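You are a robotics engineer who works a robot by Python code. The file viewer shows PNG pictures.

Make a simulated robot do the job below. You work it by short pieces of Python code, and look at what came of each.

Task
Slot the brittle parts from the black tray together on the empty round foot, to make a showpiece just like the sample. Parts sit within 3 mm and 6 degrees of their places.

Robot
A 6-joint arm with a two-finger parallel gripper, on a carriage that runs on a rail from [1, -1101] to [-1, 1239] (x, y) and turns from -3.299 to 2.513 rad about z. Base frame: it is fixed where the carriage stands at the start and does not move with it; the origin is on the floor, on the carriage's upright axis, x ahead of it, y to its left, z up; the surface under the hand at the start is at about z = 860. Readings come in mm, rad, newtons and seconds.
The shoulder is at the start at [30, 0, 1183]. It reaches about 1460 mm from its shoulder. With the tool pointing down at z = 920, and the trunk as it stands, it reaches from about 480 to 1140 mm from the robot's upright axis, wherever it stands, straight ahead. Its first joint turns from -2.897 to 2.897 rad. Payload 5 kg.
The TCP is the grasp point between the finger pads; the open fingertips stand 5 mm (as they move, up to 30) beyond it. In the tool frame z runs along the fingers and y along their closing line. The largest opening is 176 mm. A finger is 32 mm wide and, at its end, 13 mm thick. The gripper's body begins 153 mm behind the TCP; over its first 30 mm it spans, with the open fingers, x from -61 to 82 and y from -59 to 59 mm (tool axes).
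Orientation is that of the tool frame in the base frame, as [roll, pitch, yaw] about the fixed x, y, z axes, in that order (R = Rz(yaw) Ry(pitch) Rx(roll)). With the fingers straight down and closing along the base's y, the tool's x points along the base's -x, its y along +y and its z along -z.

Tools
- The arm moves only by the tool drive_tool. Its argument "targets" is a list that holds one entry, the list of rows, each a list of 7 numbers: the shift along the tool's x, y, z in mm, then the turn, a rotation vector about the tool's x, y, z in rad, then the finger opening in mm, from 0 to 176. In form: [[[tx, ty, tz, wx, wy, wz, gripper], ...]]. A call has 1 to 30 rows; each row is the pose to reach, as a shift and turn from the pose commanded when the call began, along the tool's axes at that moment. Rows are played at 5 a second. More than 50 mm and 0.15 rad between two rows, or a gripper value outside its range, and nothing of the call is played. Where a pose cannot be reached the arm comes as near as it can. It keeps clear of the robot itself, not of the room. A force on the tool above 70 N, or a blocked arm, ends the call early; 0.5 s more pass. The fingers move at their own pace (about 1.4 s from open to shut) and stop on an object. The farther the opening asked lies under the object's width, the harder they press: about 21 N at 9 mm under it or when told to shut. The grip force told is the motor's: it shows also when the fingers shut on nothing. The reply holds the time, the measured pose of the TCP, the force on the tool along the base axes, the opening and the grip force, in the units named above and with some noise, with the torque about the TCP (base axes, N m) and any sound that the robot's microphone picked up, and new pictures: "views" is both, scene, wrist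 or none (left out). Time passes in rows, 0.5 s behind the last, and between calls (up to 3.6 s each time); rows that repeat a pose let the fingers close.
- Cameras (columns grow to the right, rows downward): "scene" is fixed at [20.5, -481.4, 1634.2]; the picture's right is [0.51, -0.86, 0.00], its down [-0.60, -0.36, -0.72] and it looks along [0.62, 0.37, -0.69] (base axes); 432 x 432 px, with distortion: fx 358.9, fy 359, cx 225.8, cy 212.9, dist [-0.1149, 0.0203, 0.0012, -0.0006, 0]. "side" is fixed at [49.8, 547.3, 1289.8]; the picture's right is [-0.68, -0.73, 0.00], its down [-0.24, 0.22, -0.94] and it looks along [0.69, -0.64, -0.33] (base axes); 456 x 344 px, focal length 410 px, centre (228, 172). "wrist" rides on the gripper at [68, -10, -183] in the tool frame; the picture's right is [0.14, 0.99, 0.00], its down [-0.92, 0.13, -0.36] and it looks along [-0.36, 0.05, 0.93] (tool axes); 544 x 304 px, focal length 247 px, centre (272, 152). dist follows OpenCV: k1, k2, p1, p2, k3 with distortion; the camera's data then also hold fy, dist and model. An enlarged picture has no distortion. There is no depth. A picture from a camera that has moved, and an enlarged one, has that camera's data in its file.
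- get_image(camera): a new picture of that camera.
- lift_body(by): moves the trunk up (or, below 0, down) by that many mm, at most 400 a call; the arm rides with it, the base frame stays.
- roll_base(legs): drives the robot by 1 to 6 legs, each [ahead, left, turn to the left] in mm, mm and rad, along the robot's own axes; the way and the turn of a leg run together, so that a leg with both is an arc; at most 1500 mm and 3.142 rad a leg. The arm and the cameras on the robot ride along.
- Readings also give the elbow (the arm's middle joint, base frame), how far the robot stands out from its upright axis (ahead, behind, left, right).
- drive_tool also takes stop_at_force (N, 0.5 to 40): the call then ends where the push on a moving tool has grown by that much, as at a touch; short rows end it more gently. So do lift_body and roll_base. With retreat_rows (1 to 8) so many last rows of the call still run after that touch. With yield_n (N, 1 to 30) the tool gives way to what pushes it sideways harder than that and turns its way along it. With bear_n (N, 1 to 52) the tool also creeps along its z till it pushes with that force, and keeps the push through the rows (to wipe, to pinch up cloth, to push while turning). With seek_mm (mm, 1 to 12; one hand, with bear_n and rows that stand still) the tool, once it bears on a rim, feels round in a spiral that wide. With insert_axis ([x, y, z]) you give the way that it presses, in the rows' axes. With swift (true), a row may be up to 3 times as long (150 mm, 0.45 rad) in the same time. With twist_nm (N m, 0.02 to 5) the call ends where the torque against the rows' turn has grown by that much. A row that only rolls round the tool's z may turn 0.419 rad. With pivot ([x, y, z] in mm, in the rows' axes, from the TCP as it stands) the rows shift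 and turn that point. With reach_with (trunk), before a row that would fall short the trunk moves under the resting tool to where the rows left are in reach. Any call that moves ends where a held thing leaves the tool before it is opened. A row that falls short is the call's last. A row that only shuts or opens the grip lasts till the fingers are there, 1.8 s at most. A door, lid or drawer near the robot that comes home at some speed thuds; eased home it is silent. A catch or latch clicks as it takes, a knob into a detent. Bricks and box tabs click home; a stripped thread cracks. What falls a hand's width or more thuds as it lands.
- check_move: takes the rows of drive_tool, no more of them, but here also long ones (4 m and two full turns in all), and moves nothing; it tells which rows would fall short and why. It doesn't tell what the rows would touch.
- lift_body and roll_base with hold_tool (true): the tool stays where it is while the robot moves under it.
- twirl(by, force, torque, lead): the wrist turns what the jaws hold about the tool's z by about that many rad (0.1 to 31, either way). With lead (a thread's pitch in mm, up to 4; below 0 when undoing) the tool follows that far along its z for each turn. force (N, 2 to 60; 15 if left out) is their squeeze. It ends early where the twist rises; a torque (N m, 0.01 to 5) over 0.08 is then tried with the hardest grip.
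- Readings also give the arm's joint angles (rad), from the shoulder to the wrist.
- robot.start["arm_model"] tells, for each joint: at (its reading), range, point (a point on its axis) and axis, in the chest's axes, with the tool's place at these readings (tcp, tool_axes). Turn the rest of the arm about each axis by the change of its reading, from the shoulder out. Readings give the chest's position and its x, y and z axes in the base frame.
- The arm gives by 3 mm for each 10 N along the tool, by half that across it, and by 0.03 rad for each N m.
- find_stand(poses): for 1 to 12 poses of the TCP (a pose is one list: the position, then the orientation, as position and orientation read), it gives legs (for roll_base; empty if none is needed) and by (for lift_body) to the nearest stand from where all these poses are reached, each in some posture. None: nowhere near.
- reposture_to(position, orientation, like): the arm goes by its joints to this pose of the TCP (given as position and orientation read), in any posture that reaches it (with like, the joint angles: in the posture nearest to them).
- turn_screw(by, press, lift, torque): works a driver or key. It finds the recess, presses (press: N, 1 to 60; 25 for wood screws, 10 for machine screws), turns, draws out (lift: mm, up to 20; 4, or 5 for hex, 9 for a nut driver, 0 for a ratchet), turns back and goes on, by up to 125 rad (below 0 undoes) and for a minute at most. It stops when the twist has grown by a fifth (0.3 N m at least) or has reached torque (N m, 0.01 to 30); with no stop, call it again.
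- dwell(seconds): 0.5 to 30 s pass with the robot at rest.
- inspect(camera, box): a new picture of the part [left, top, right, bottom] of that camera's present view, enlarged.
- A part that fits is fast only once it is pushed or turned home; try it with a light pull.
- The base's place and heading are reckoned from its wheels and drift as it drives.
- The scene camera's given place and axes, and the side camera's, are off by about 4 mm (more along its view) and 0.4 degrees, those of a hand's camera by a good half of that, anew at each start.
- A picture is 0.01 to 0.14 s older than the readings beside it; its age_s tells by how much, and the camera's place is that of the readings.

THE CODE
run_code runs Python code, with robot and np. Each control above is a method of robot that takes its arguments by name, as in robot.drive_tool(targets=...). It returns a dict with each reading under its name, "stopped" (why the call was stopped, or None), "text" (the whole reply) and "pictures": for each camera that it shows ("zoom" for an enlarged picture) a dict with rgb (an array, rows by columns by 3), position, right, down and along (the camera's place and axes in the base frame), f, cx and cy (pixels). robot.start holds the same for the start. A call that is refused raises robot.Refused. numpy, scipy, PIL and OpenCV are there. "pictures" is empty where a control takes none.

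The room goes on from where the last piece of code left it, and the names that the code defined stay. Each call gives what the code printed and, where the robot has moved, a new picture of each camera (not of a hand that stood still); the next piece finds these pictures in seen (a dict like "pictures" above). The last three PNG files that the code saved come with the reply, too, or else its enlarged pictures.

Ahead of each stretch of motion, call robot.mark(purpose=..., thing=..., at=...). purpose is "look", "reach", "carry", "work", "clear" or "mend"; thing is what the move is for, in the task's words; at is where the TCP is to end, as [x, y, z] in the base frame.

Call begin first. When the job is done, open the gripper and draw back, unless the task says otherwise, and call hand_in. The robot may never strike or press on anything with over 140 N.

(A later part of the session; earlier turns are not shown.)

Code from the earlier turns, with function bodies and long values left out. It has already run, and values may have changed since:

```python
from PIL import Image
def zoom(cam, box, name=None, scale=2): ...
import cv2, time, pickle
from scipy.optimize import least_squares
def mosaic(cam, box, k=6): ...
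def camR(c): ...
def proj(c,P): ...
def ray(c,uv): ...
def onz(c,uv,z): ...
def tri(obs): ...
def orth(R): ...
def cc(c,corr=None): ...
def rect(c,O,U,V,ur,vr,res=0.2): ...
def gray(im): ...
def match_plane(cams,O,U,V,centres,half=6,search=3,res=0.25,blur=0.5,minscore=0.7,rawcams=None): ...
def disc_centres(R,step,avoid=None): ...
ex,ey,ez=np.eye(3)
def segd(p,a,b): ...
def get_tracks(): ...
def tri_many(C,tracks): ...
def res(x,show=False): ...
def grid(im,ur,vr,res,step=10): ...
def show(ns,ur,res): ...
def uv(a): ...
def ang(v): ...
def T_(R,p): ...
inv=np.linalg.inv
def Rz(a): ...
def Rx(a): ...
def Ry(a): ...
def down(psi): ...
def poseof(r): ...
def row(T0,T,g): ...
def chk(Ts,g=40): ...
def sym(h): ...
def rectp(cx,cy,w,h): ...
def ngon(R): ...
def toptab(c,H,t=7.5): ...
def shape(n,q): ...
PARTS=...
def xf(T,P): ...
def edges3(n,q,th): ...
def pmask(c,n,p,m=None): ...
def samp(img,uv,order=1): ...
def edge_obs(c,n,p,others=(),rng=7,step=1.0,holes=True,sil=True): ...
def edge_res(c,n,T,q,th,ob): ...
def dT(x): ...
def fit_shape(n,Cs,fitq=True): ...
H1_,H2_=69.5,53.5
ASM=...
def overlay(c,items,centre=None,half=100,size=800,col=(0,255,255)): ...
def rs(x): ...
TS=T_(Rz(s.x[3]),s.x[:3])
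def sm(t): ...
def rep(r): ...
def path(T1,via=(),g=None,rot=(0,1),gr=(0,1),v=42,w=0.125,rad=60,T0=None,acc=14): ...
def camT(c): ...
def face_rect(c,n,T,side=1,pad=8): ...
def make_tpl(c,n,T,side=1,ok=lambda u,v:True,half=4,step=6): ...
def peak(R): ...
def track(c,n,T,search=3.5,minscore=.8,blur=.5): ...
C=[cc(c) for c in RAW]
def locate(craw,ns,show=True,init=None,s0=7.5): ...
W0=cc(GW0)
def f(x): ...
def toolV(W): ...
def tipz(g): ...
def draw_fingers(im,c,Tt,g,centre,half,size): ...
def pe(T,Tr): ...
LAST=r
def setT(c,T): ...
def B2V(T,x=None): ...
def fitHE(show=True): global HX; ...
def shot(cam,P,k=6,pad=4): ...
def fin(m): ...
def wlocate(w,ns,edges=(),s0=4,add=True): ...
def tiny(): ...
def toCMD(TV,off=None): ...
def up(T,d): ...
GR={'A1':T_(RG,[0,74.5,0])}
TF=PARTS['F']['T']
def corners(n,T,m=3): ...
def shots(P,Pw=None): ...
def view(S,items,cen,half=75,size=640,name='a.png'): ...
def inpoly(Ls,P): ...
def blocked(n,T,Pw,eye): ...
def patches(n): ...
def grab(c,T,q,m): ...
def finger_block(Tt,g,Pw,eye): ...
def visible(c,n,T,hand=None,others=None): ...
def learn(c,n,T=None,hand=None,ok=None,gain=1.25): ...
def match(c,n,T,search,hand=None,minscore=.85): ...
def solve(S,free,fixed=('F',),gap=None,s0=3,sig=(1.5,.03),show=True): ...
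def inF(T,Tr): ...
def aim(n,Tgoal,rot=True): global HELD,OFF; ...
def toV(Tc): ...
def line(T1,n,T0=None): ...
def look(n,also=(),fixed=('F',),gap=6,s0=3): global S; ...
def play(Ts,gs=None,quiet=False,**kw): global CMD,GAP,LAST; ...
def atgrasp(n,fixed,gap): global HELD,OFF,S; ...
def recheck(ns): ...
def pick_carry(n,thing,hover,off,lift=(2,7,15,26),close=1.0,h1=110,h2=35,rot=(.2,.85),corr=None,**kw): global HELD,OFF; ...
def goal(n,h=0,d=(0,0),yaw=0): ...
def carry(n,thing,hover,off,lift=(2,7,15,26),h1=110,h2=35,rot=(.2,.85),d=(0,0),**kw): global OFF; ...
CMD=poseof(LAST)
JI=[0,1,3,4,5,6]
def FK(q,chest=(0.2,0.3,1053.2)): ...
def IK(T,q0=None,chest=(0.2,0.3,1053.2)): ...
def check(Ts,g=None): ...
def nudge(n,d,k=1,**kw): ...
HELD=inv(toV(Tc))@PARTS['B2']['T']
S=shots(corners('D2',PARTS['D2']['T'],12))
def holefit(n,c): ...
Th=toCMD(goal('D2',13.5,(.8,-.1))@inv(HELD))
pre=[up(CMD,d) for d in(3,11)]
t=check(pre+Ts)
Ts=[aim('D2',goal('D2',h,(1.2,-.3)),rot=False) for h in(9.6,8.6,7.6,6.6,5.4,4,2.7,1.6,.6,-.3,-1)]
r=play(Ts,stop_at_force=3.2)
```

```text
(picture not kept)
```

```python
Lh=shape('H2',(np.array(PARTS['H1']['q'])+PARTS['H2']['q'])/2)[0]
dense=np.vstack([np.linspace(a,b,60) for a,b in zip(Lh,np.roll(Lh,-1,0))]); other=dense*[-1,1]-[27,0]; Vx=Lh[-2]
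def gc(th): t=np.radians(th); return np.array([np.sin(t),np.cos(t)]),np.array([np.cos(t),-np.sin(t)])
def span(th,lo,hi):
    g,c=gc(th); k=(dense-Vx)@g; v=dense[(k>=lo)&(k<=hi)]@c; return v.min(),v.max()
def settle(lo,hi):
    outer=np.vstack([np.linspace(a,b,200) for a,b in zip(Lh[7:10],Lh[8:11])])
    def d(th): g,c=gc(th); return abs(np.interp(lo,(outer-Vx)@g,outer@c)-np.interp(hi,(outer-Vx)@g,outer@c))
    return min(np.arange(10,32,.1),key=d)
for s_ in(2,3,4,5,6,7,8):
    th=settle(-s_,32-s_); g,c=gc(th); a,b=span(th,-s_,32-s_); out=[]
    for op in(0,2,3):
        G=(other-Vx)@g; Cc=other@c; dg=np.maximum(-s_-G,G-(32-s_)); dc=np.maximum(a-op-13-Cc,Cc-(a-op))
        out.append(np.where((dg<0)&(dc<0),np.maximum(dg,dc),np.hypot(np.maximum(dg,0),np.maximum(dc,0))).min())
    print('s',s_,'theta',round(th,1),'width',round(b-a,1),'clear',np.round(out,1))
def horn_grip(th,phi,gcorner,depth,lo,hi):
    """gcorner: place along the horn (from the inner vertex) of the fingertip corner on the horn-tip side; depth: below the top face"""
    g,c=[np.r_[v,0] for v in gc(th)]; a,b=span(th,lo,hi); p=np.radians(phi)
    z=-np.cos(p)*ez-np.sin(p)*g; x=-np.cos(p)*g+np.sin(p)*ez
    corner=g*(Vx@g[:2]+gcorner)+c*(a+b)/2+ez*(3-depth)
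    return T_(np.c_[x,np.cross(z,x),z],corner+16*x-28*z),b-a
for phi in(10,20,25,30,35,45):
    G,w_=horn_grip(16,phi,3,11,-15,8)
    for dz in(0,130,250):
        ch=(0.2,.3,1053.2+dz); q=np.array(LAST['joint angles'])[JI]; q1=IK(PARTS['H1']['T']@G,q,ch)
        T1=TF@ASM['H1']@G; q2=q1
        for T in line(T1,12,PARTS['H1']['T']@G): q2=IK(T,q2,ch)
        print(phi,dz,q1,q2)
    print('  ',check([T1]))
G,w_=horn_grip(24,7,28,11,-4,28); q1=IK(PARTS['H2']['T']@G); q2=q1
for T in line(TF@ASM['H2']@G,12,PARTS['H2']['T']@G): q2=IK(T,q2)
print('H2',q1,q2,check([TF@ASM['H2']@G]))
print('wood tray',tri([(C[1],(1195,150)),(W0,(205,345))]),onz(C[1],(1205,303),864.6))
```

```text
s 2 theta 25.9 width 22.0 clear [5.8 5.1 4.7]
s 3 theta 25.5 width 22.1 clear [4.8 4.1 3.7]
s 4 theta 25.1 width 22.2 clear [3.9 3.1 2.7]
s 5 theta 24.5 width 22.4 clear [3.1 2.  1.6]
s 6 theta 24.0 width 22.5 clear [2.4 1.  0.6]
s 7 theta 23.5 width 22.6 clear [ 1.8  0.3 -0.3]
s 8 theta 22.9 width 22.7 clear [ 1.1 -0.2 -0.8]
10 0 [0.22 0.35 2.41 0.02 0.56 0.04] [ 1.1   0.94  1.42  0.77  2.   -2.34]
10 130 [0.22 0.6  2.47 0.04 0.25 0.02] [ 1.1   1.08  1.41  0.73  1.9  -2.44]
10 250 [ 0.22  0.84  2.46  0.96  0.01 -0.9 ] [ 1.1   1.24  1.35  0.71  1.83 -2.5 ]
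   every row is in reach
20 0 [0.23 0.42 2.29 0.03 0.77 0.03] [ 1.08  0.88  1.4   0.67  1.93 -2.32]
20 130 [0.23 0.65 2.34 0.04 0.5  0.02] [ 1.08  1.02  1.42  0.64  1.81 -2.42]
20 250 [ 0.23  0.87  2.33  0.06  0.29 -0.01] [ 1.08  1.16  1.38  0.63  1.72 -2.49]
   every row is in reach
25 0 [0.23 0.47 2.24 0.03 0.87 0.03] [ 1.07  0.85  1.39  0.62  1.89 -2.31]
25 130 [0.23 0.68 2.28 0.04 0.62 0.02] [ 1.07  0.98  1.43  0.6   1.76 -2.41]
25 250 [ 0.23  0.89  2.26  0.05  0.42 -0.  ] [ 1.07  1.12  1.4   0.59  1.66 -2.48]
   every row is in reach
30 0 [0.23 0.51 2.18 0.03 0.97 0.03] [ 1.05  0.82  1.39  0.57  1.85 -2.3 ]
30 130 [0.23 0.72 2.22 0.04 0.73 0.01] [ 1.05  0.95  1.44  0.56  1.71 -2.4 ]
30 250 [0.23 0.92 2.2  0.05 0.55 0.  ] [ 1.05  1.09  1.42  0.55  1.6  -2.46]
   every row is in reach
35 0 [0.23 0.56 2.13 0.03 1.06 0.02] [ 1.03  0.8   1.39  0.52  1.8  -2.29]
35 130 [0.23 0.76 2.16 0.04 0.84 0.01] [ 1.03  0.92  1.45  0.51  1.65 -2.38]
35 250 [0.23 0.95 2.13 0.04 0.67 0.  ] [ 1.03  1.05  1.45  0.51  1.54 -2.45]
   every row is in reach
45 0 [0.24 0.66 2.03 0.03 1.24 0.02] [ 0.99  0.74  1.41  0.42  1.72 -2.27]
45 130 [0.24 0.84 2.04 0.03 1.04 0.01] [ 0.99  0.85  1.48  0.42  1.55 -2.34]
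45 250 [0.24 1.03 2.   0.04 0.9  0.01] [ 0.99  0.98  1.5   0.42  1.41 -2.4 ]
   every row is in reach
H2 [ 0.48  0.39  2.31 -0.01  0.57 -0.05] [ 0.22  0.62  2.34 -1.55  1.46  3.38] would fall short: row 1 (row 1: joint 6 at its end (1 is at the shoulder); short by 10.0 mm and 0.506 rad; another posture of the arm reaches the last pose; with reach_with the robot looks for a place from which the rows are in reach)
wood tray (array([ 737.74, -684.06, 1000.94]), array([58.83, 58.83])) [ 849.16 -781.37  864.6 ]
at 115 s; pictures: scene, wrist, side
```

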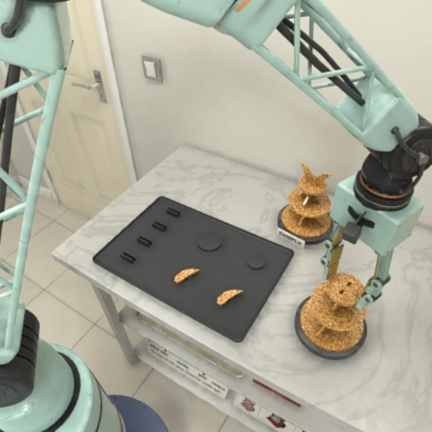

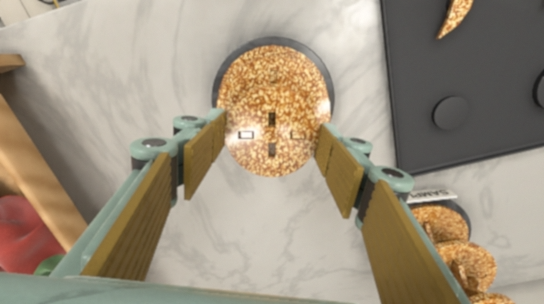

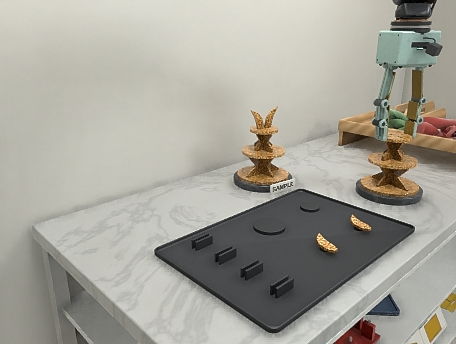

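```python
ims=[]
for n in('H1','H2'):
    T=PARTS[n]['T']; A=[shot('scene',corners(n,T)),shot('side',corners(n,T))]; old=T.copy(); solve(A,{n:old},()); print(pe(PARTS[n]['T'],old)); PARTS[n]['T']=old
    for c in A:
        im=rect(c,np.r_[T[:2,3],868.5],T[:3,0],T[:3,1],(-22,28),(-5,45),0.11); im=(255*np.clip(im/130.,0,1)**.9).astype(np.uint8)
        cv2.polylines(im,[np.c_[(Lh[:,0]+22)/.11,(45-Lh[:,1])/.11].astype(np.int32)],True,(255,0,0),1,cv2.LINE_AA)
        ims.append(grid(im,(-22,28),(-5,45),.11,5))
Image.fromarray(np.hstack(ims)).save('a.png')
M=cv2.moments(Lh.astype(np.float32)); print(M['m10']/M['m00'],M['m01']/M['m00'])
```

```text
scene/H1:45(0.16) side/H1:43(0.16)
[ 0.01 -0.09 -0.03  0.18 -0.08 -0.05]
scene/H2:44(0.12) side/H2:42(0.13)
[ 0.05 -0.08 -0.1   0.13 -0.01 -0.06]
6.4169250015074955 22.378885746965853
at 115 s; pictures: a.png
```

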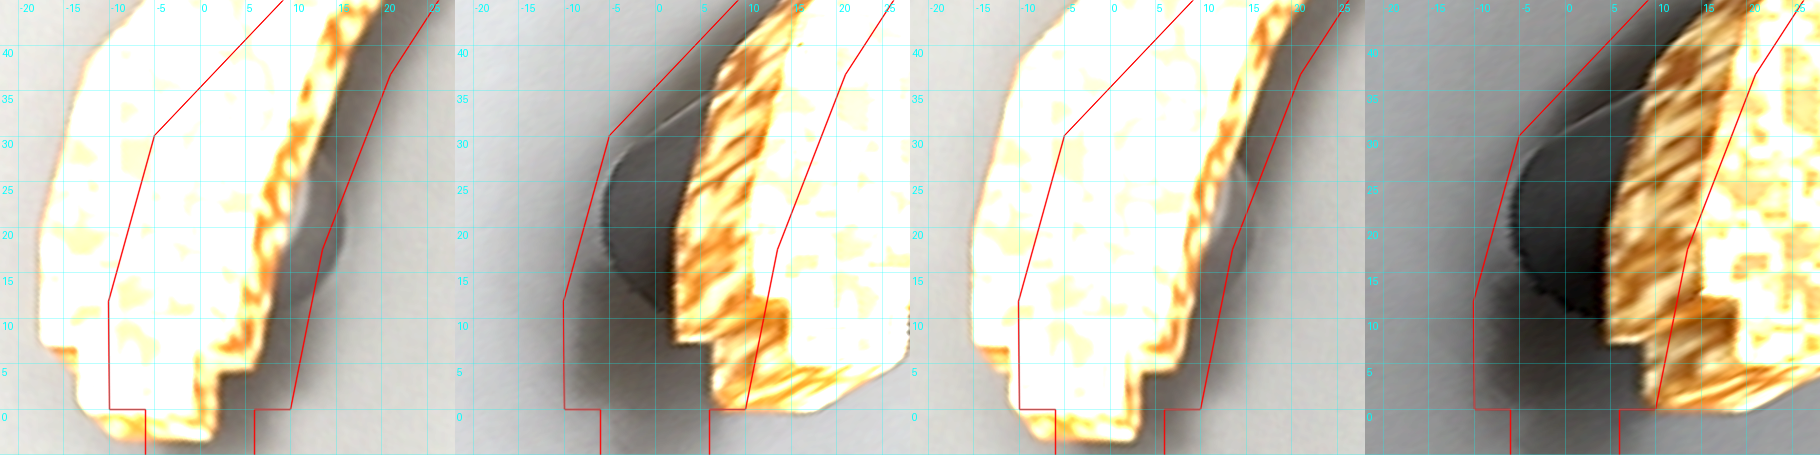

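```python
ASM['H1'],ASM['H2']=ASM['H2'],ASM['H1']
for u in((1490,77),(1680,22),(1410,92),(1730,125)):
    d=ray(C[1],u); print('bound',C[1]['position']+d*(-775-C[1]['position'][1])/d[1])
th=settle(-15,18); GR['H2'],wH2=horn_grip(th,14,16,9.8,-15,18); GR['H2'][:2,3]+=.7*gc(th)[1]; print(th,wH2)
def hand_pts(T,g):
    z=tipz(g); return xf(T,[[x,sg*(g/2+y),zz] for sg in(1,-1) for x in(-16,0,16) for y,zz in((0,z),(13,z),(0,z-18),(13,z-18),(0,z-36),(13,z-36),(30,z-45),(32,z-95))]+[[x,y,zz] for x in(-61,0,84) for y in(-59,0,59) for zz in(-153,-230)])
P=xf(inv(TF),hand_pts(TF@ASM['H2']@GR['H2'],30)); k=np.linalg.norm(P[:,:2],axis=1)<44; print('finger above D2',P[k,2].min()-(H1_+12+H2_))
OFF=np.array([-3.6,-.6,4.3,-.05,.05,0]); Tg=toCMD(PARTS['H2']['T']@GR['H2']); Ta=up(Tg,22)
Ts,gs=path(Ta,via=[CMD[:3,3]+[0,0,42],CMD[:3,3]+[-20,130,36],Ta[:3,3]+[0,0,45]],rot=(.15,.85),g=38,gr=(.3,.7),rad=40,acc=8)
t=check(Ts,38); print(len(Ts),t)
def clearance(Ts,gs,n=None,ns=('F','D1','D2')):
    out=[]
    for T,g in zip(Ts,np.broadcast_to(gs,len(Ts))):
        P=hand_pts(toV(T),g)
        if n: P=np.vstack([P,corners(n,toV(T)@HELD)])
        P=xf(inv(TF),P); rr=np.linalg.norm(P[:,:2],axis=1)
        out.append(min(np.hypot(np.maximum(rr-R,0),np.maximum(P[:,2]-h,0)).min() for R,h in((85,4),(62,74),(41,136))))
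    return np.round(out)
gs=np.where(gs>74,96,38+(gs-38)*58/36.3); print(clearance(Ts,gs))
```

```text
bound [ 680.15 -775.   1031.01]
bound [ 581.43 -775.   1073.28]
bound [ 726.17 -775.   1016.16]
bound [ 548.05 -775.   1023.77]
19.499999999999964 23.027372092722068
finger above D2 2.4337492780813363
14 every row is in reach
[  5.  14.  31.  36.  34.  33.  60.  84. 111. 124. 135. 130. 124. 123.]
at 115 s; pictures: scene, wrist, side
```

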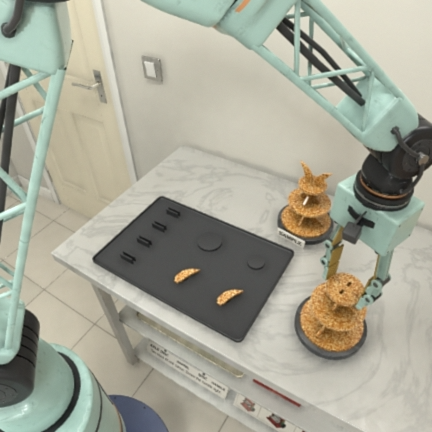

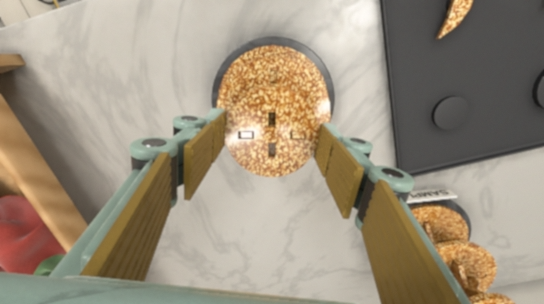

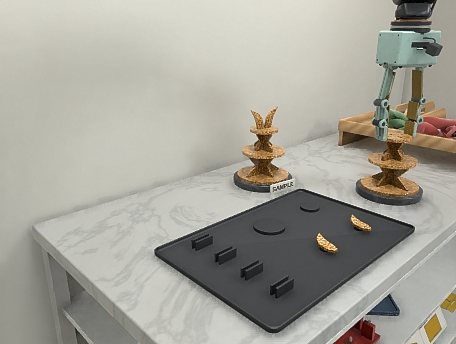

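```python
th=settle(-13,20); GR['H2'],wH2=horn_grip(th,14,18,10.2,-13,20); GR['H2'][:2,3]+=.8*gc(th)[1]; print(th,wH2)
P=xf(inv(TF),hand_pts(TF@ASM['H2']@GR['H2'],30)); k=np.linalg.norm(P[:,:2],axis=1)<44; print('finger above D2',P[k,2].min()-(H1_+12+H2_))
Tg=toCMD(PARTS['H2']['T']@GR['H2']); Ta=up(Tg,20)
robot.mark(purpose='clear',thing='small disc',at=up(CMD,40)[:3,3].tolist())
r=play([CMD],96)
Ts,gs=path(Ta,via=[CMD[:3,3]+[0,0,45],CMD[:3,3]+[-20,135,38],Ta[:3,3]+[0,0,45]],rot=(.15,.85),g=38,gr=(.3,.7),rad=40,acc=7)
robot.mark(purpose='reach',thing='first horn',at=Tg[:3,3].tolist())
r=play(Ts,gs)
def over(n,gap,fixed=()):
    global S,OFF,HELD
    old=PARTS[n]['T'].copy(); S=shots(corners(n,old,12),np.vstack([corners(k,PARTS[k]['T']) for k in(n,)+fixed]))
    solve(S,{},(n,)+fixed,gap,4); OFF=pe(toolV(S[2]),CMD); HELD=inv(toolV(S[2]))@old
    print('off',OFF,'tool vs wanted',pe(toolV(S[2]),old@GR[n])); print('tip corners in part',xf(inv(old)@toolV(S[2]),[[16,0,28],[-16,0,28]]))
    cen=xf(old,[5,22,0]); Image.fromarray(np.hstack([draw_fingers(overlay(c,[(n,old)],cen,48,550),c,toolV(S[2]),gap,cen,48,550) for c in S])).save('a.png')
S2=recheck(['A2','B2','D1','D2']); over('H2',38,('H1',))
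```

```text
20.599999999999962 23.037727742645174
finger above D2 3.6429131160042516
{'clock': 116.1, 'position': [509.7, -472.4, 1041.5], 'orientation': [-3.138, 0.002, 2.735], 'force': [-0.1, 0.5, 0.1], 'ft_torque': [-0.01, 0.01, 0.0], 'finger_gap': 95.8, 'grasp_force': 0.1, 'stopped': None} []
  err [ 0.13 -0.81  0.93 -0.01  0.06 -0.05] [0.09, -0.1, 0.28] [0.777, 0.379, 0.0, 1.883, -0.002, 0.876, -0.37] 1
{'clock': 119.6, 'position': [464.2, -224.7, 919.7], 'orientation': [-3.141, -0.24, 2.78], 'force': [-0.3, -0.3, 0.3], 'ft_torque': [0.01, 0.02, 0.0], 'finger_gap': 37.9, 'grasp_force': 0.0, 'stopped': None} []
  err [ 0.68 -1.05  0.76 -0.17 -0.17 -0.11] None [0.461, 0.407, 0.0, 2.225, -0.037, 0.75, -0.072] 15
scene/A2:5(0.14) scene/B2:3(0.43) scene/D1:78(0.16) scene/D2:72(0.10) side/A2:19(0.10) side/B2:13(0.15) side/D1:65(0.18) side/D2:77(0.18)
A2 vs place [0.63 0.05 0.45 0.11 0.32 0.14]
B2 vs place [ 0.99 -1.09  0.59 -0.82 -0.37 -0.57]
D1 vs place [ 0.4   0.49  0.28  0.02  0.05 -0.06]
D2 vs place [ 0.88 -0.55  0.65 -0.12  0.07 -0.03]
wrist/H2:34(0.28) wrist/H1:44(0.24)
off [-4.84 -0.33  4.61 -0.05 -0.34 -0.01] tool vs wanted [-1.24  0.27 20.31 -0.   -0.39 -0.01]
tip corners in part [[ 1.61 12.45 20.71]
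 [12.54 41.56 13.17]]
at 120 s; pictures: scene, wrist, side, t.png, a.png
```

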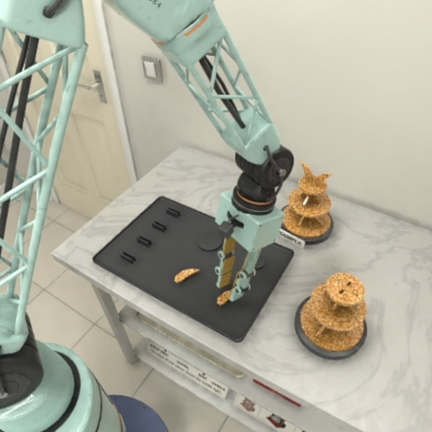

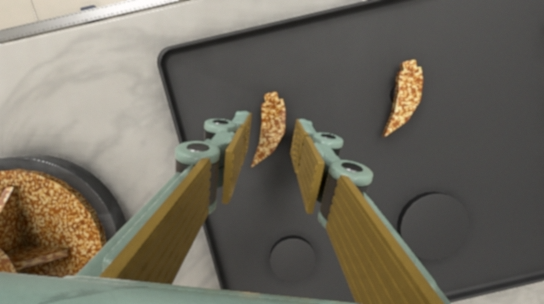

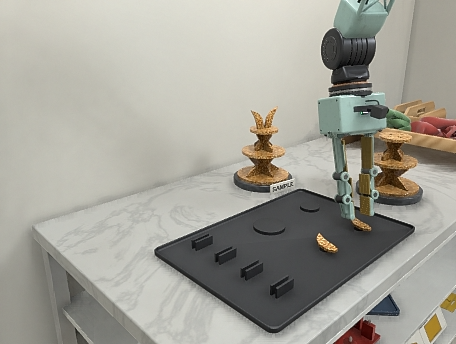

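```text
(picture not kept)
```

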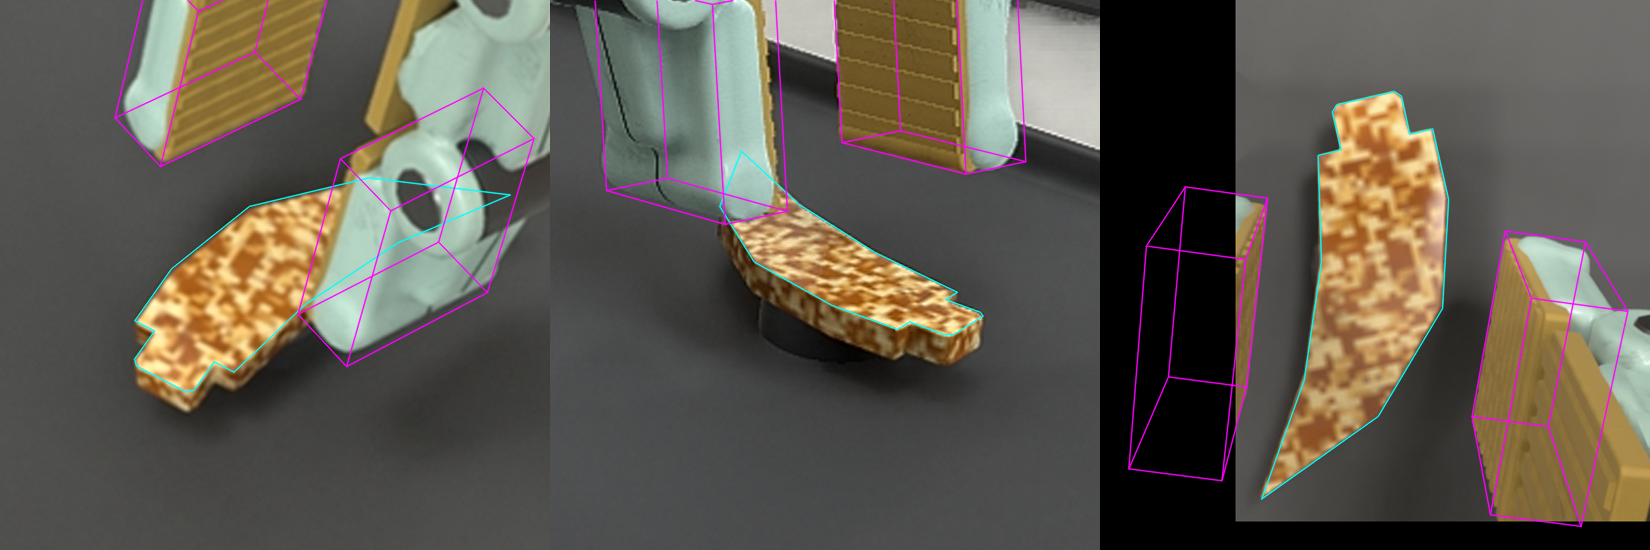

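```python
print([learn(c,'D2',gain=1.6) for c in S2],[learn(c,'D1',gain=9) for c in S2])
for n in('H2','H1'):
    p=PARTS[n]; o=edge_obs(S[2],n,p,rng=5,step=.6); o=o[o[:,0]<21]
    s=least_squares(lambda x:edge_res(S[2],n,p['T']@dT([x[0],x[1],0,0,0,0]),p['q'],6,o)+x[2],np.zeros(3),loss='soft_l1',f_scale=.5); print(n,len(o),s.x)
Tg=toCMD(PARTS['H2']['T']@GR['H2']); Tg[:3,:3]=CMD[:3,:3]
r=play(line(Tg,5),32,stop_at_force=4); over('H2',32,('H1',))
```

```text
[73, 0] [3, 8]
H2 40 [-0.01 -0.12  0.19]
H1 53 [-0.01 -0.4  -1.12]
{'clock': 121.0, 'position': [464.3, -223.5, 898.9], 'orientation': [-3.139, -0.242, 2.78], 'force': [-0.6, 0.8, -0.1], 'ft_torque': [-0.02, 0.01, 0.01], 'finger_gap': 32.1, 'grasp_force': 0.3, 'stopped': None} []
  err [-0.46  0.42  0.27 -0.23 -0.02 -0.08] None [0.457, 0.438, 0.0, 2.238, -0.038, 0.709, -0.066] 5
wrist/H2:35(0.33) wrist/H1:44(0.26)
off [-4.78  1.5   4.1   0.   -0.26 -0.02] tool vs wanted [ 0.06  1.83 -0.51  0.05 -0.31 -0.02]
tip corners in part [[ 0.03 13.72 -0.08]
 [10.96 42.82 -7.67]]
at 121 s; pictures: scene, wrist, side, a.png
```

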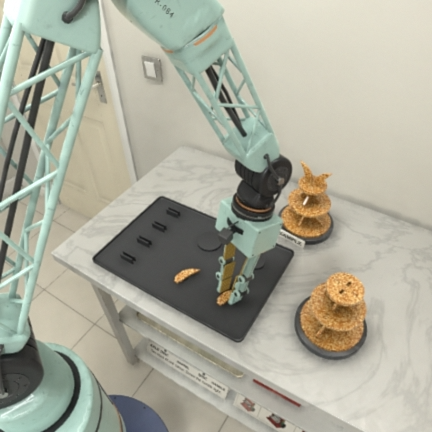

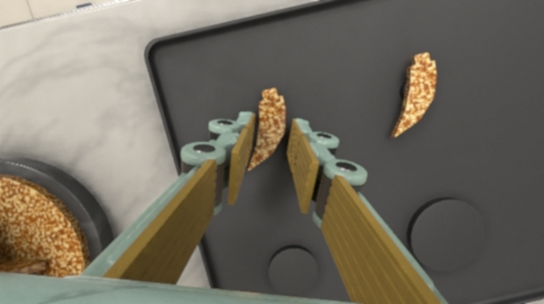

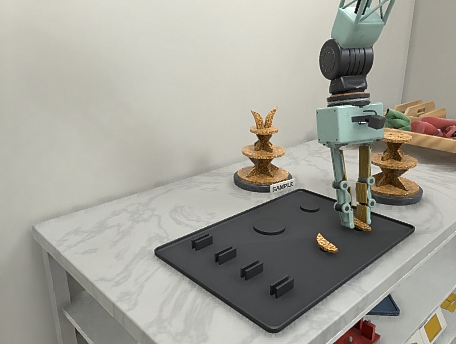

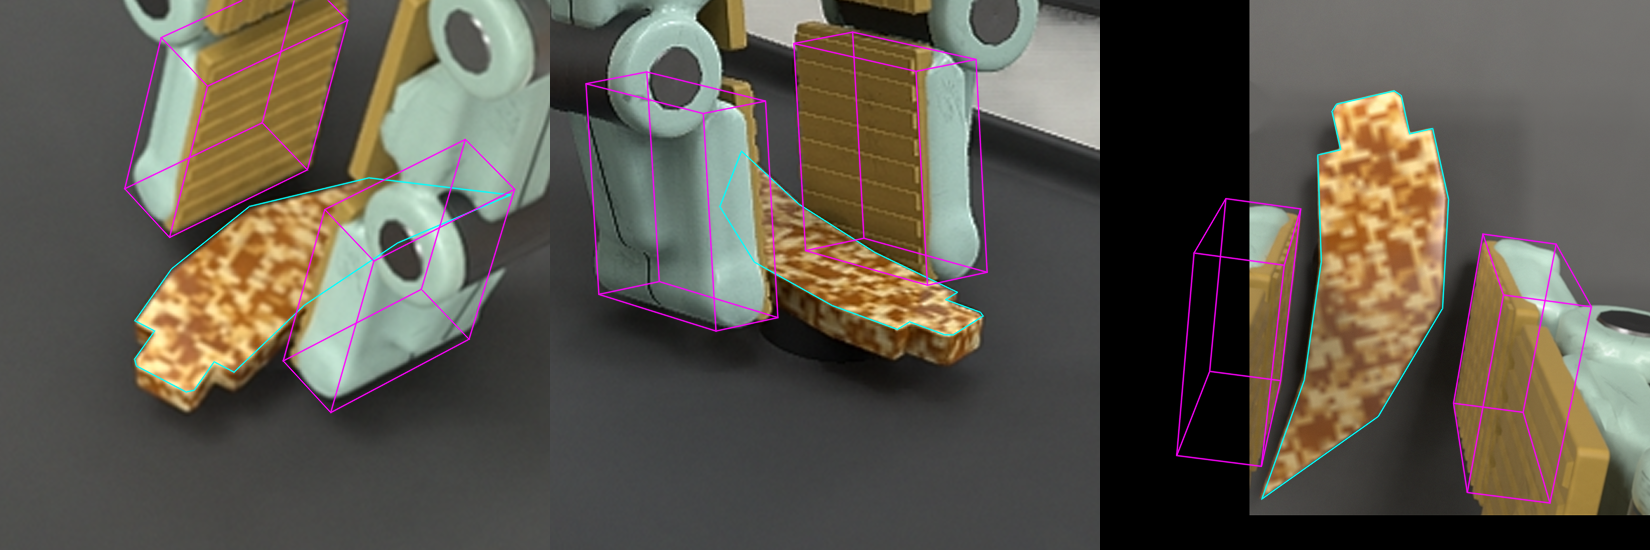

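```python
Tc=CMD.copy(); Tc[:3,3]+=[-.1,-1.3,0]
r=play([Tc,Tc,Tc],[29,26,17.5])
def inhand(n,gap):
    global HELD,S
    w=shot('wrist',corners(n,toV(CMD)@HELD,10)); g=toolV(w)@HELD; S=[shot('scene',corners(n,g,8)),shot('side',corners(n,g,8)),w]
    Tn=solve(S,{n:g},(),gap,4); H=inv(toolV(S[2]))@Tn[n]; print('slip',pe(H,HELD),'tip corners in part',xf(inv(H),[[16,0,28],[-16,0,28]]).tolist()); HELD=H
    cen=xf(Tn[n],[5,22,0]); Image.fromarray(np.hstack([draw_fingers(overlay(c,[(n,Tn[n])],cen,48,550),c,toolV(S[2]),gap,cen,48,550) for c in S])).save('a.png')
inhand('H2',23); print(pe(PARTS['H2']['T'],PARTS['H2']['T0']))
```

```text
{'clock': 122.0, 'position': [463.5, -227.0, 898.1], 'orientation': [-3.141, -0.24, 2.78], 'force': [0.4, 0.4, 0.7], 'ft_torque': [0.01, 0.02, 0.01], 'finger_gap': 23.0, 'grasp_force': 10.9, 'stopped': None} []
  err [-1.16 -1.78 -0.53 -0.17 -0.17 -0.11] [0.07, -0.1, -0.06] [0.463, 0.438, 0.0, 2.236, -0.038, 0.709, -0.072] 3
scene/H2:24(0.18) side/H2:21(0.19) wrist/H2:18(0.54)
slip [ 1.11  0.78 -0.36  1.97  1.16 -0.53] tip corners in part [[1.3499963972571116, 14.366559049874994, -0.2941457566331849], [12.617350049493718, 43.494276970518754, -7.267150160105]]
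[-0.96 -1.44  1.04 -1.21  2.05  0.96]
at 122 s; pictures: scene, wrist, side, a.png
```

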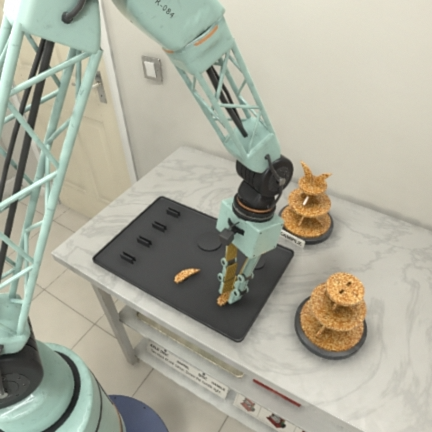

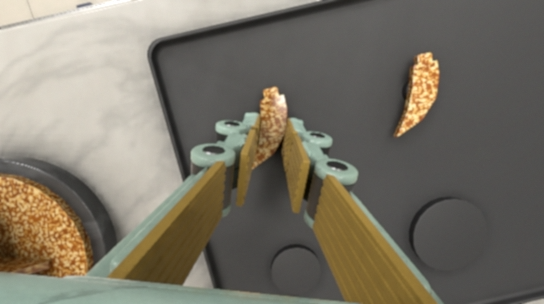

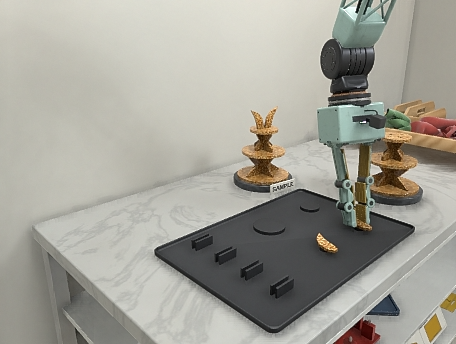

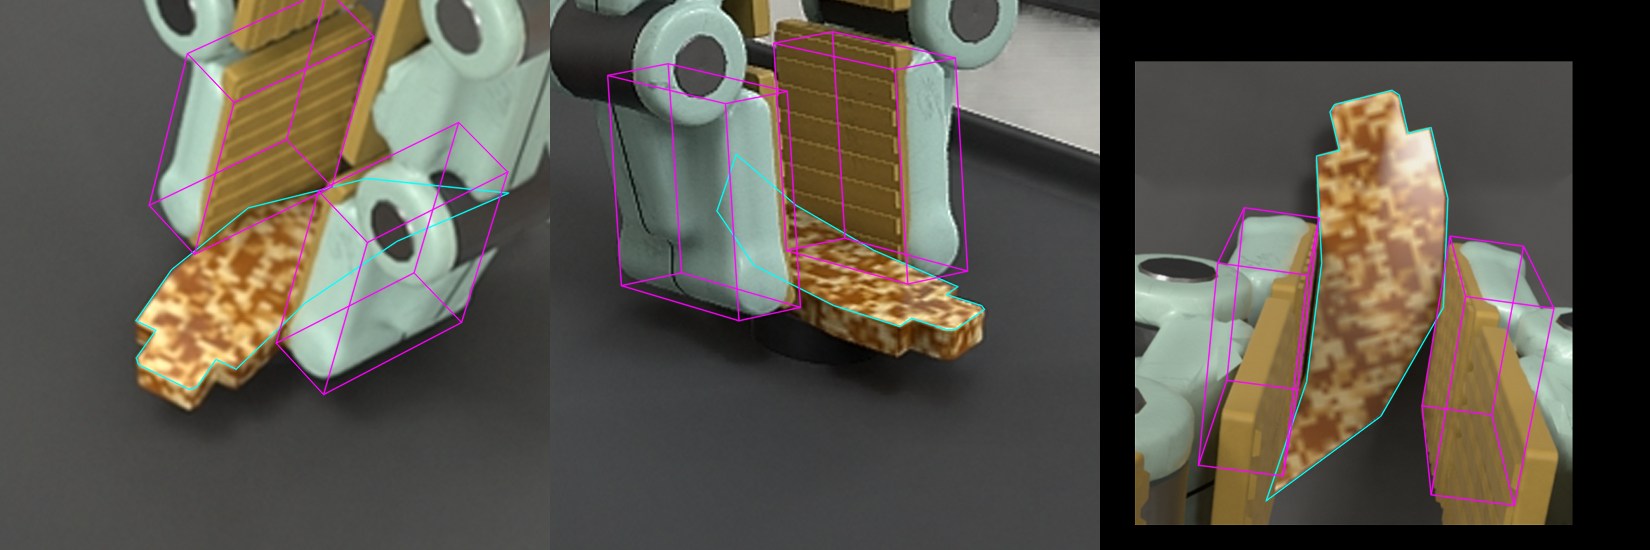

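```python
G,w_=horn_grip(25,8,27.7,8.8,-4,28); G=G@T_(Rz(180),[0,0,0])
for dz in(100,130):
    ch=(0.2,.3,1053.2+dz); q1=IK(PARTS['H1']['T']@G,np.array([.2,.5,2.4,0,.3,-2.9]),ch); q2=q1
    for T in line(TF@ASM['H1']@G,12,PARTS['H1']['T']@G): q2=IK(T,q2,ch)
    print(dz,q1,q2,IK(goal('H2',40)@inv(HELD),np.array([1.1,1,1.4,.7,1.85,-2.4]),ch))
robot.mark(purpose='carry',thing='first horn',at=toCMD(goal('H2',0)@inv(HELD))[:3,3].tolist())
r=robot.lift_body(by=120); LAST=r; CMD[2,3]+=120; rep(r); CH=tuple(r['chest position']); print(CH)
inhand('H2',23)
```

```text
100 [ 0.24  0.53  2.44  0.09  0.3  -3.03] [ 0.22  0.8   2.35 -1.57  1.44  0.44] [ 1.08  1.    1.37  0.71  1.99 -2.28]
130 [ 0.24  0.59  2.45  0.12  0.24 -3.06] [ 0.22  0.85  2.34 -1.58  1.44  0.49] [ 1.08  1.03  1.37  0.7   1.97 -2.3 ]
{'clock': 124.0, 'position': [464.0, -225.9, 1018.6], 'orientation': [-3.141, -0.24, 2.78], 'force': [-0.2, 0.3, 0.2], 'ft_torque': [-0.01, -0.01, 0.04], 'finger_gap': 23.0, 'grasp_force': 10.8, 'stopped': None} []
(-0.9, -0.5, 1171.8)
scene/H2:22(0.13) side/H2:17(0.18) wrist/H2:18(0.48)
slip [ 0.07 -0.03 -0.21 -0.03  0.14 -0.03] tip corners in part [[1.331079443311264, 14.398501995105597, -0.4794912935986346], [12.621158488181894, 43.53503274897852, -7.37852679062199]]
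at 124 s; pictures: scene, wrist, side, a.png
```

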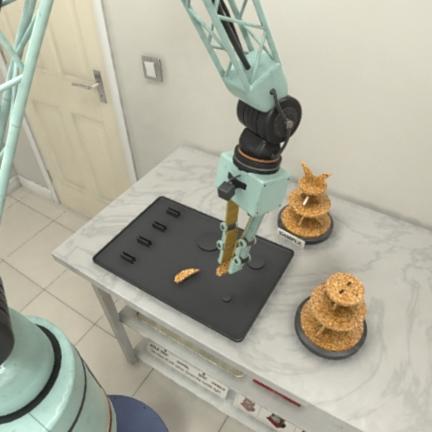

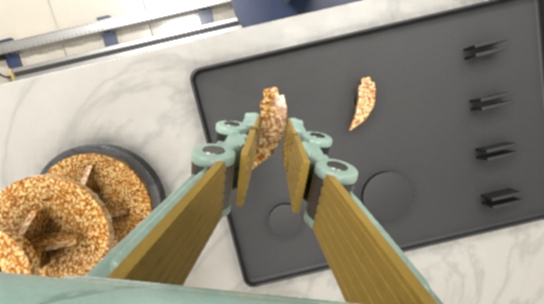

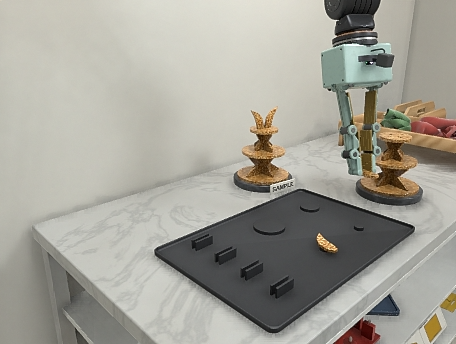

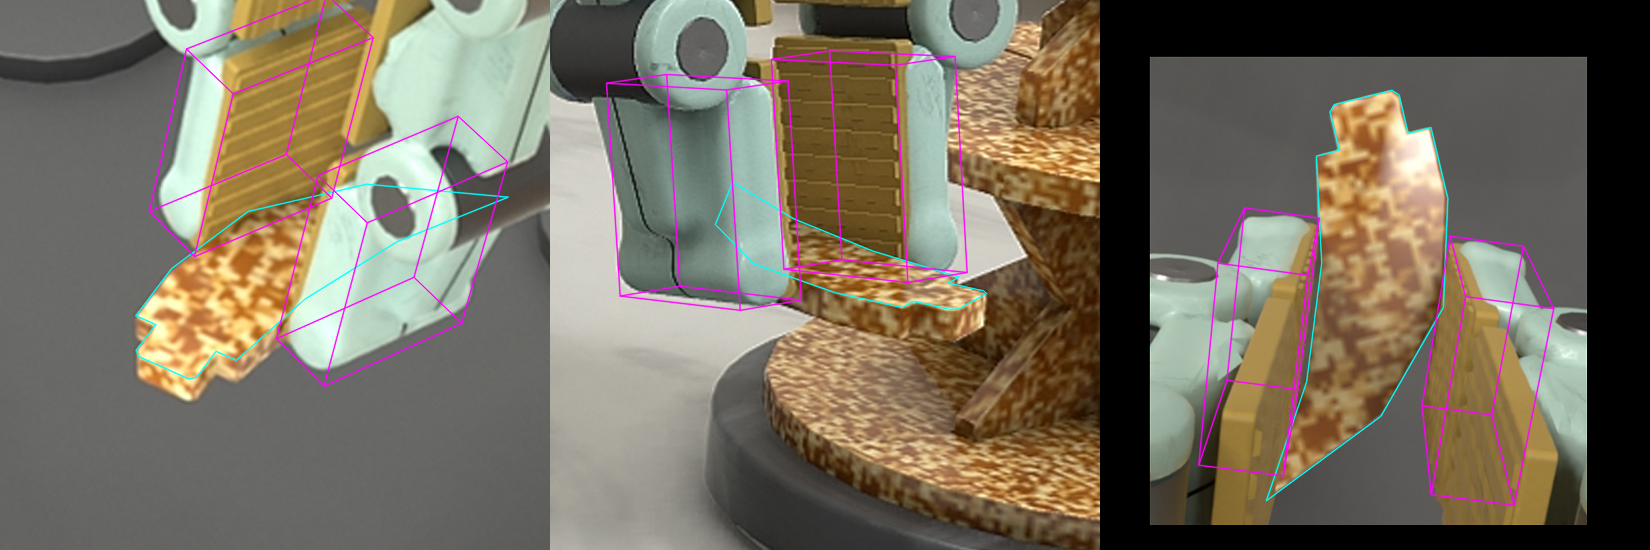

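```python
def hgoal(n,h=0,d=(0,0)):
    T=PARTS['D2']['T']@inv(ASM['D2'])@ASM[n]; T=T.copy(); T[:3,3]+=TF[:3,:3]@np.r_[d,h]; return T
def qpath(Ts):
    q=np.array(LAST['joint angles'])[JI]; out=[]
    for T in Ts: q=IK(T,q,CH); out.append(q)
    return np.array(out)
OFF=np.array([-4.2,0.3,3.8,0,0,0]); Th=toCMD(hgoal('H2',17)@inv(HELD)); print(Th[:3,3],Th[:3,2])
Ts,gs=path(Th,via=[[490,-320,1095],Th[:3,3]+[0,0,24]],rot=(0,.97),rad=50,acc=9,w=.115)
print(len(Ts),check(Ts)); Q=qpath(Ts); print(Q[::2],Q.max(0),Q.min(0)); print(clearance(Ts,23,'H2'))
print(np.array([xf(T,[0,0,-333]) for T in Ts[::3]]))
print('to sample',min(np.linalg.norm(hand_pts(T,23)[:,:2]-TS[:2,3],axis=1).min() for T in Ts))
```

```text
[ 526.19 -499.81 1071.44] [ 0.16  0.97 -0.19]
23 every row is in reach
[[ 0.47  0.44  2.22 -0.04  0.72 -0.08]
 [ 0.53  0.41  2.19  0.02  0.75 -0.23]
 [ 0.64  0.39  2.16  0.18  0.77 -0.58]
 [ 0.75  0.4   2.13  0.37  0.84 -0.97]
 [ 0.85  0.44  2.08  0.52  0.95 -1.3 ]
 [ 0.94  0.51  2.01  0.61  1.09 -1.57]
 [ 1.    0.6   1.93  0.67  1.25 -1.79]
 [ 1.04  0.7   1.82  0.69  1.43 -1.97]
 [ 1.06  0.81  1.7   0.7   1.61 -2.12]
 [ 1.07  0.93  1.54  0.7   1.81 -2.24]
 [ 1.07  1.03  1.37  0.71  1.96 -2.29]
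 [ 1.08  1.05  1.36  0.71  1.96 -2.3 ]] [ 1.08  1.05  2.22  0.71  1.96 -0.08] [ 0.47  0.39  1.36 -0.04  0.72 -2.3 ]
[157. 149. 136. 125. 115. 108. 101.  95.  88.  79.  71.  64.  58.  54.  51.  44.  36.  31.  31.  31.  27.  14.   9.]
[[ 540.51 -258.05 1345.04]
 [ 518.16 -319.6  1378.66]
 [ 468.77 -411.29 1393.9 ]
 [ 431.73 -506.03 1372.72]
 [ 414.12 -599.24 1323.36]
 [ 419.65 -686.55 1257.81]
 [ 449.81 -769.6  1187.8 ]
 [ 473.23 -822.4  1140.08]]
to sample 211.46582539217715
at 124 s; pictures: scene, wrist, side
```

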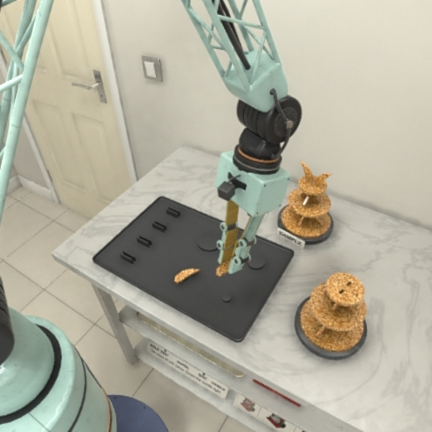

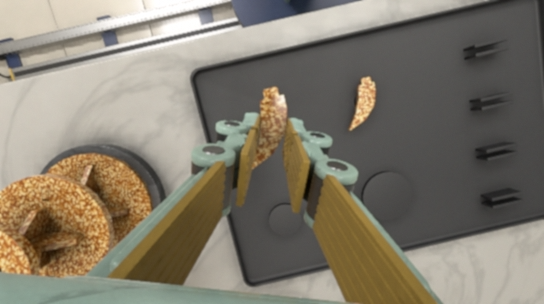

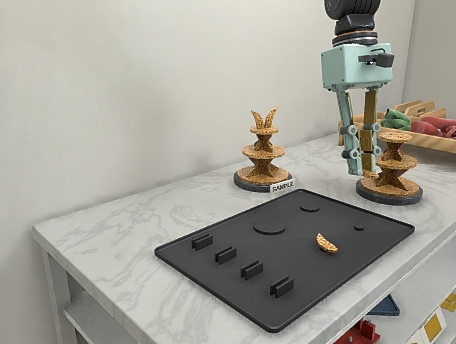

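```python
robot.mark(purpose='carry',thing='first horn',at=Th[:3,3].tolist())
r=play(Ts)
def hlook(n,gap=23,s0=3,extra=(),pic=True,fixed=('D1','D2')):
    global S
    g=toV(CMD)@HELD; P=np.vstack([corners(n,g,6),corners('D2',PARTS['D2']['T'])]+[corners(k,PARTS[k]['T']) for k in extra])
    S=shots(P,np.vstack([P,corners('D1',PARTS['D1']['T'])])); tiny()
    solve(S,{k:PARTS[k]['T'] for k in fixed},(),gap,s0,show=False); g2=toolV(S[2])@HELD
    Tn=solve(S,{n:g2,**{k:PARTS[k]['T'] for k in fixed+tuple(extra)}},(),gap,3)
    tb=T_(np.eye(3),[0,-7.5,0])
    print(n,'tab vs hole',inF(Tn[n]@tb,hgoal(n)@tb),'by hand',inF(toolV(S[2])@HELD@tb,hgoal(n)@tb))
    for k in('D2',)+tuple(extra): print(k,'vs place',inF(Tn[k],TF@ASM[k]))
    print('moved vs expected',inF(Tn[n],g),' slip',pe(inv(toolV(S[2]))@Tn[n],HELD),' off',pe(toolV(S[2]),CMD))
    if pic: view(S,[(k,PARTS[k]['T']) for k in(n,'D2')+tuple(extra)],PARTS['D2']['T'][:3,3]+[0,0,25],52,600)
hlook('H2',s0=5)
```

```text
{'clock': 129.1, 'position': [526.5, -502.3, 1071.2], 'orientation': [2.04, 1.143, -2.872], 'force': [0.1, 0.8, -0.3], 'ft_torque': [0.04, -0.02, -0.02], 'finger_gap': 23.0, 'grasp_force': 11.4, 'stopped': None} []
  err [ 0.31 -2.49 -0.24  0.17  0.01 -0.  ] None [1.077, 1.056, 0.0, 1.353, 0.705, 1.962, -2.299] 23
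scene/D1:33(0.07) scene/D2:57(0.12) side/H2:1(0.10) side/D2:74(0.24) wrist/H2:16(0.40) wrist/D1:6(0.15) wrist/D2:3(0.17)
H2 tab vs hole [-0.37 -0.52 15.25  0.04  0.3  -0.09] by hand [-0.38 -0.25 15.45  0.42  0.33  0.36]
D2 vs place [ 0.94 -0.64  0.62 -0.11 -0.01 -0.05]
moved vs expected [-0.28 -0.63 -1.76  0.06  0.22 -0.11]  slip [ 0.23 -0.08 -0.18  0.55  0.19  0.1 ]  off [-4.36 -0.28  2.02  0.49  0.12  0.34]
at 129 s; pictures: scene, wrist, side, t.png, a.png
```

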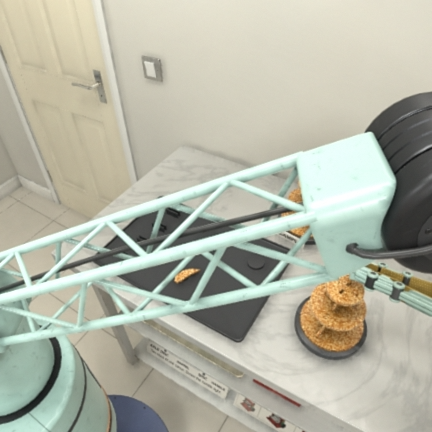

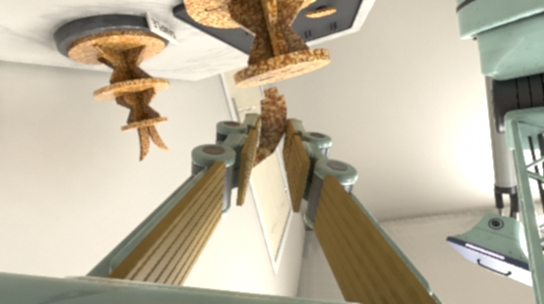

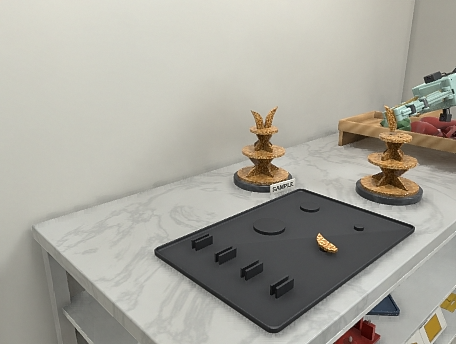

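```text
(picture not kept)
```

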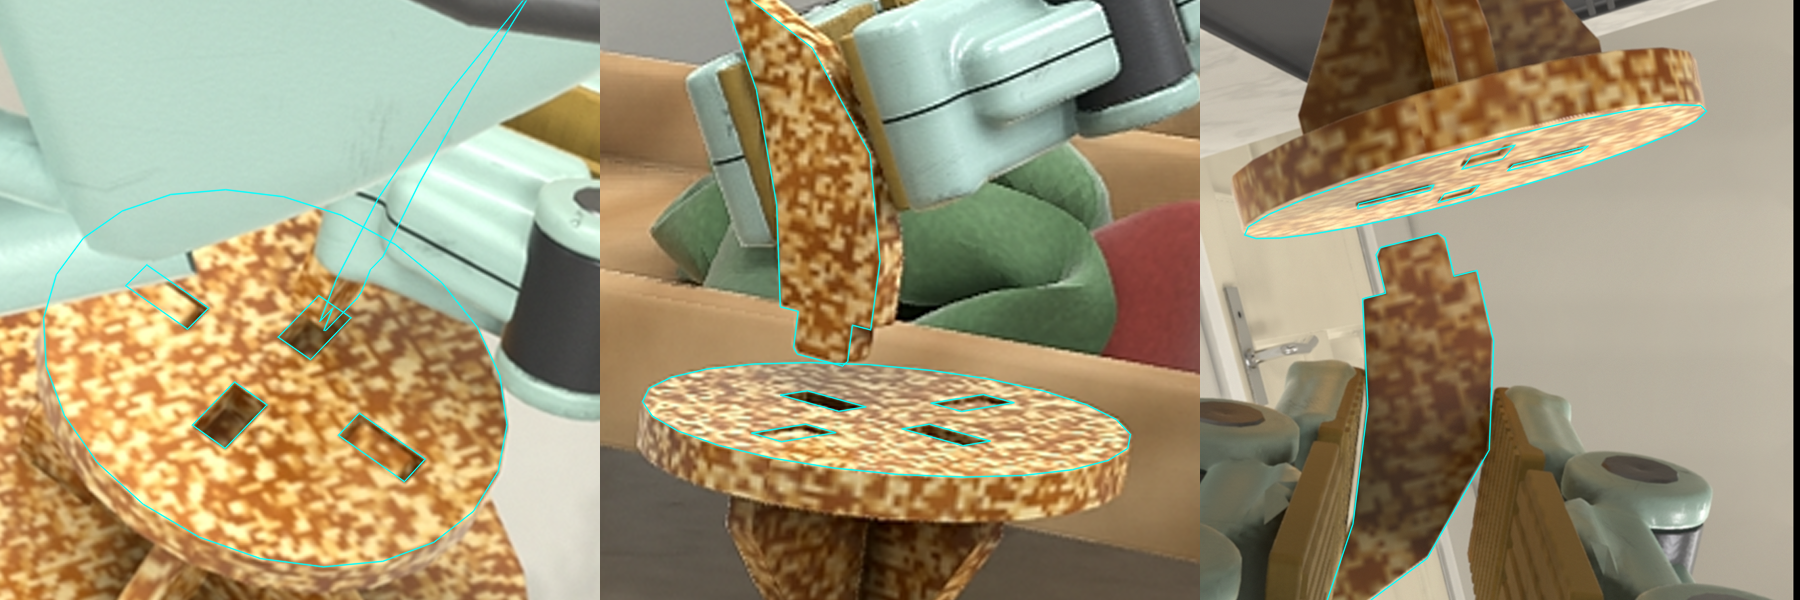

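```python
T=PARTS['H2']['T']; cen=xf(T,[0,-5,0])
Image.fromarray(np.vstack([np.hstack([overlay(c,it,cen,17,550) for c in S]) for it in([],[('H2',T),('D2',PARTS['D2']['T'])])])).save('a.png')
```

```text
at 129 s; pictures: a.png
```

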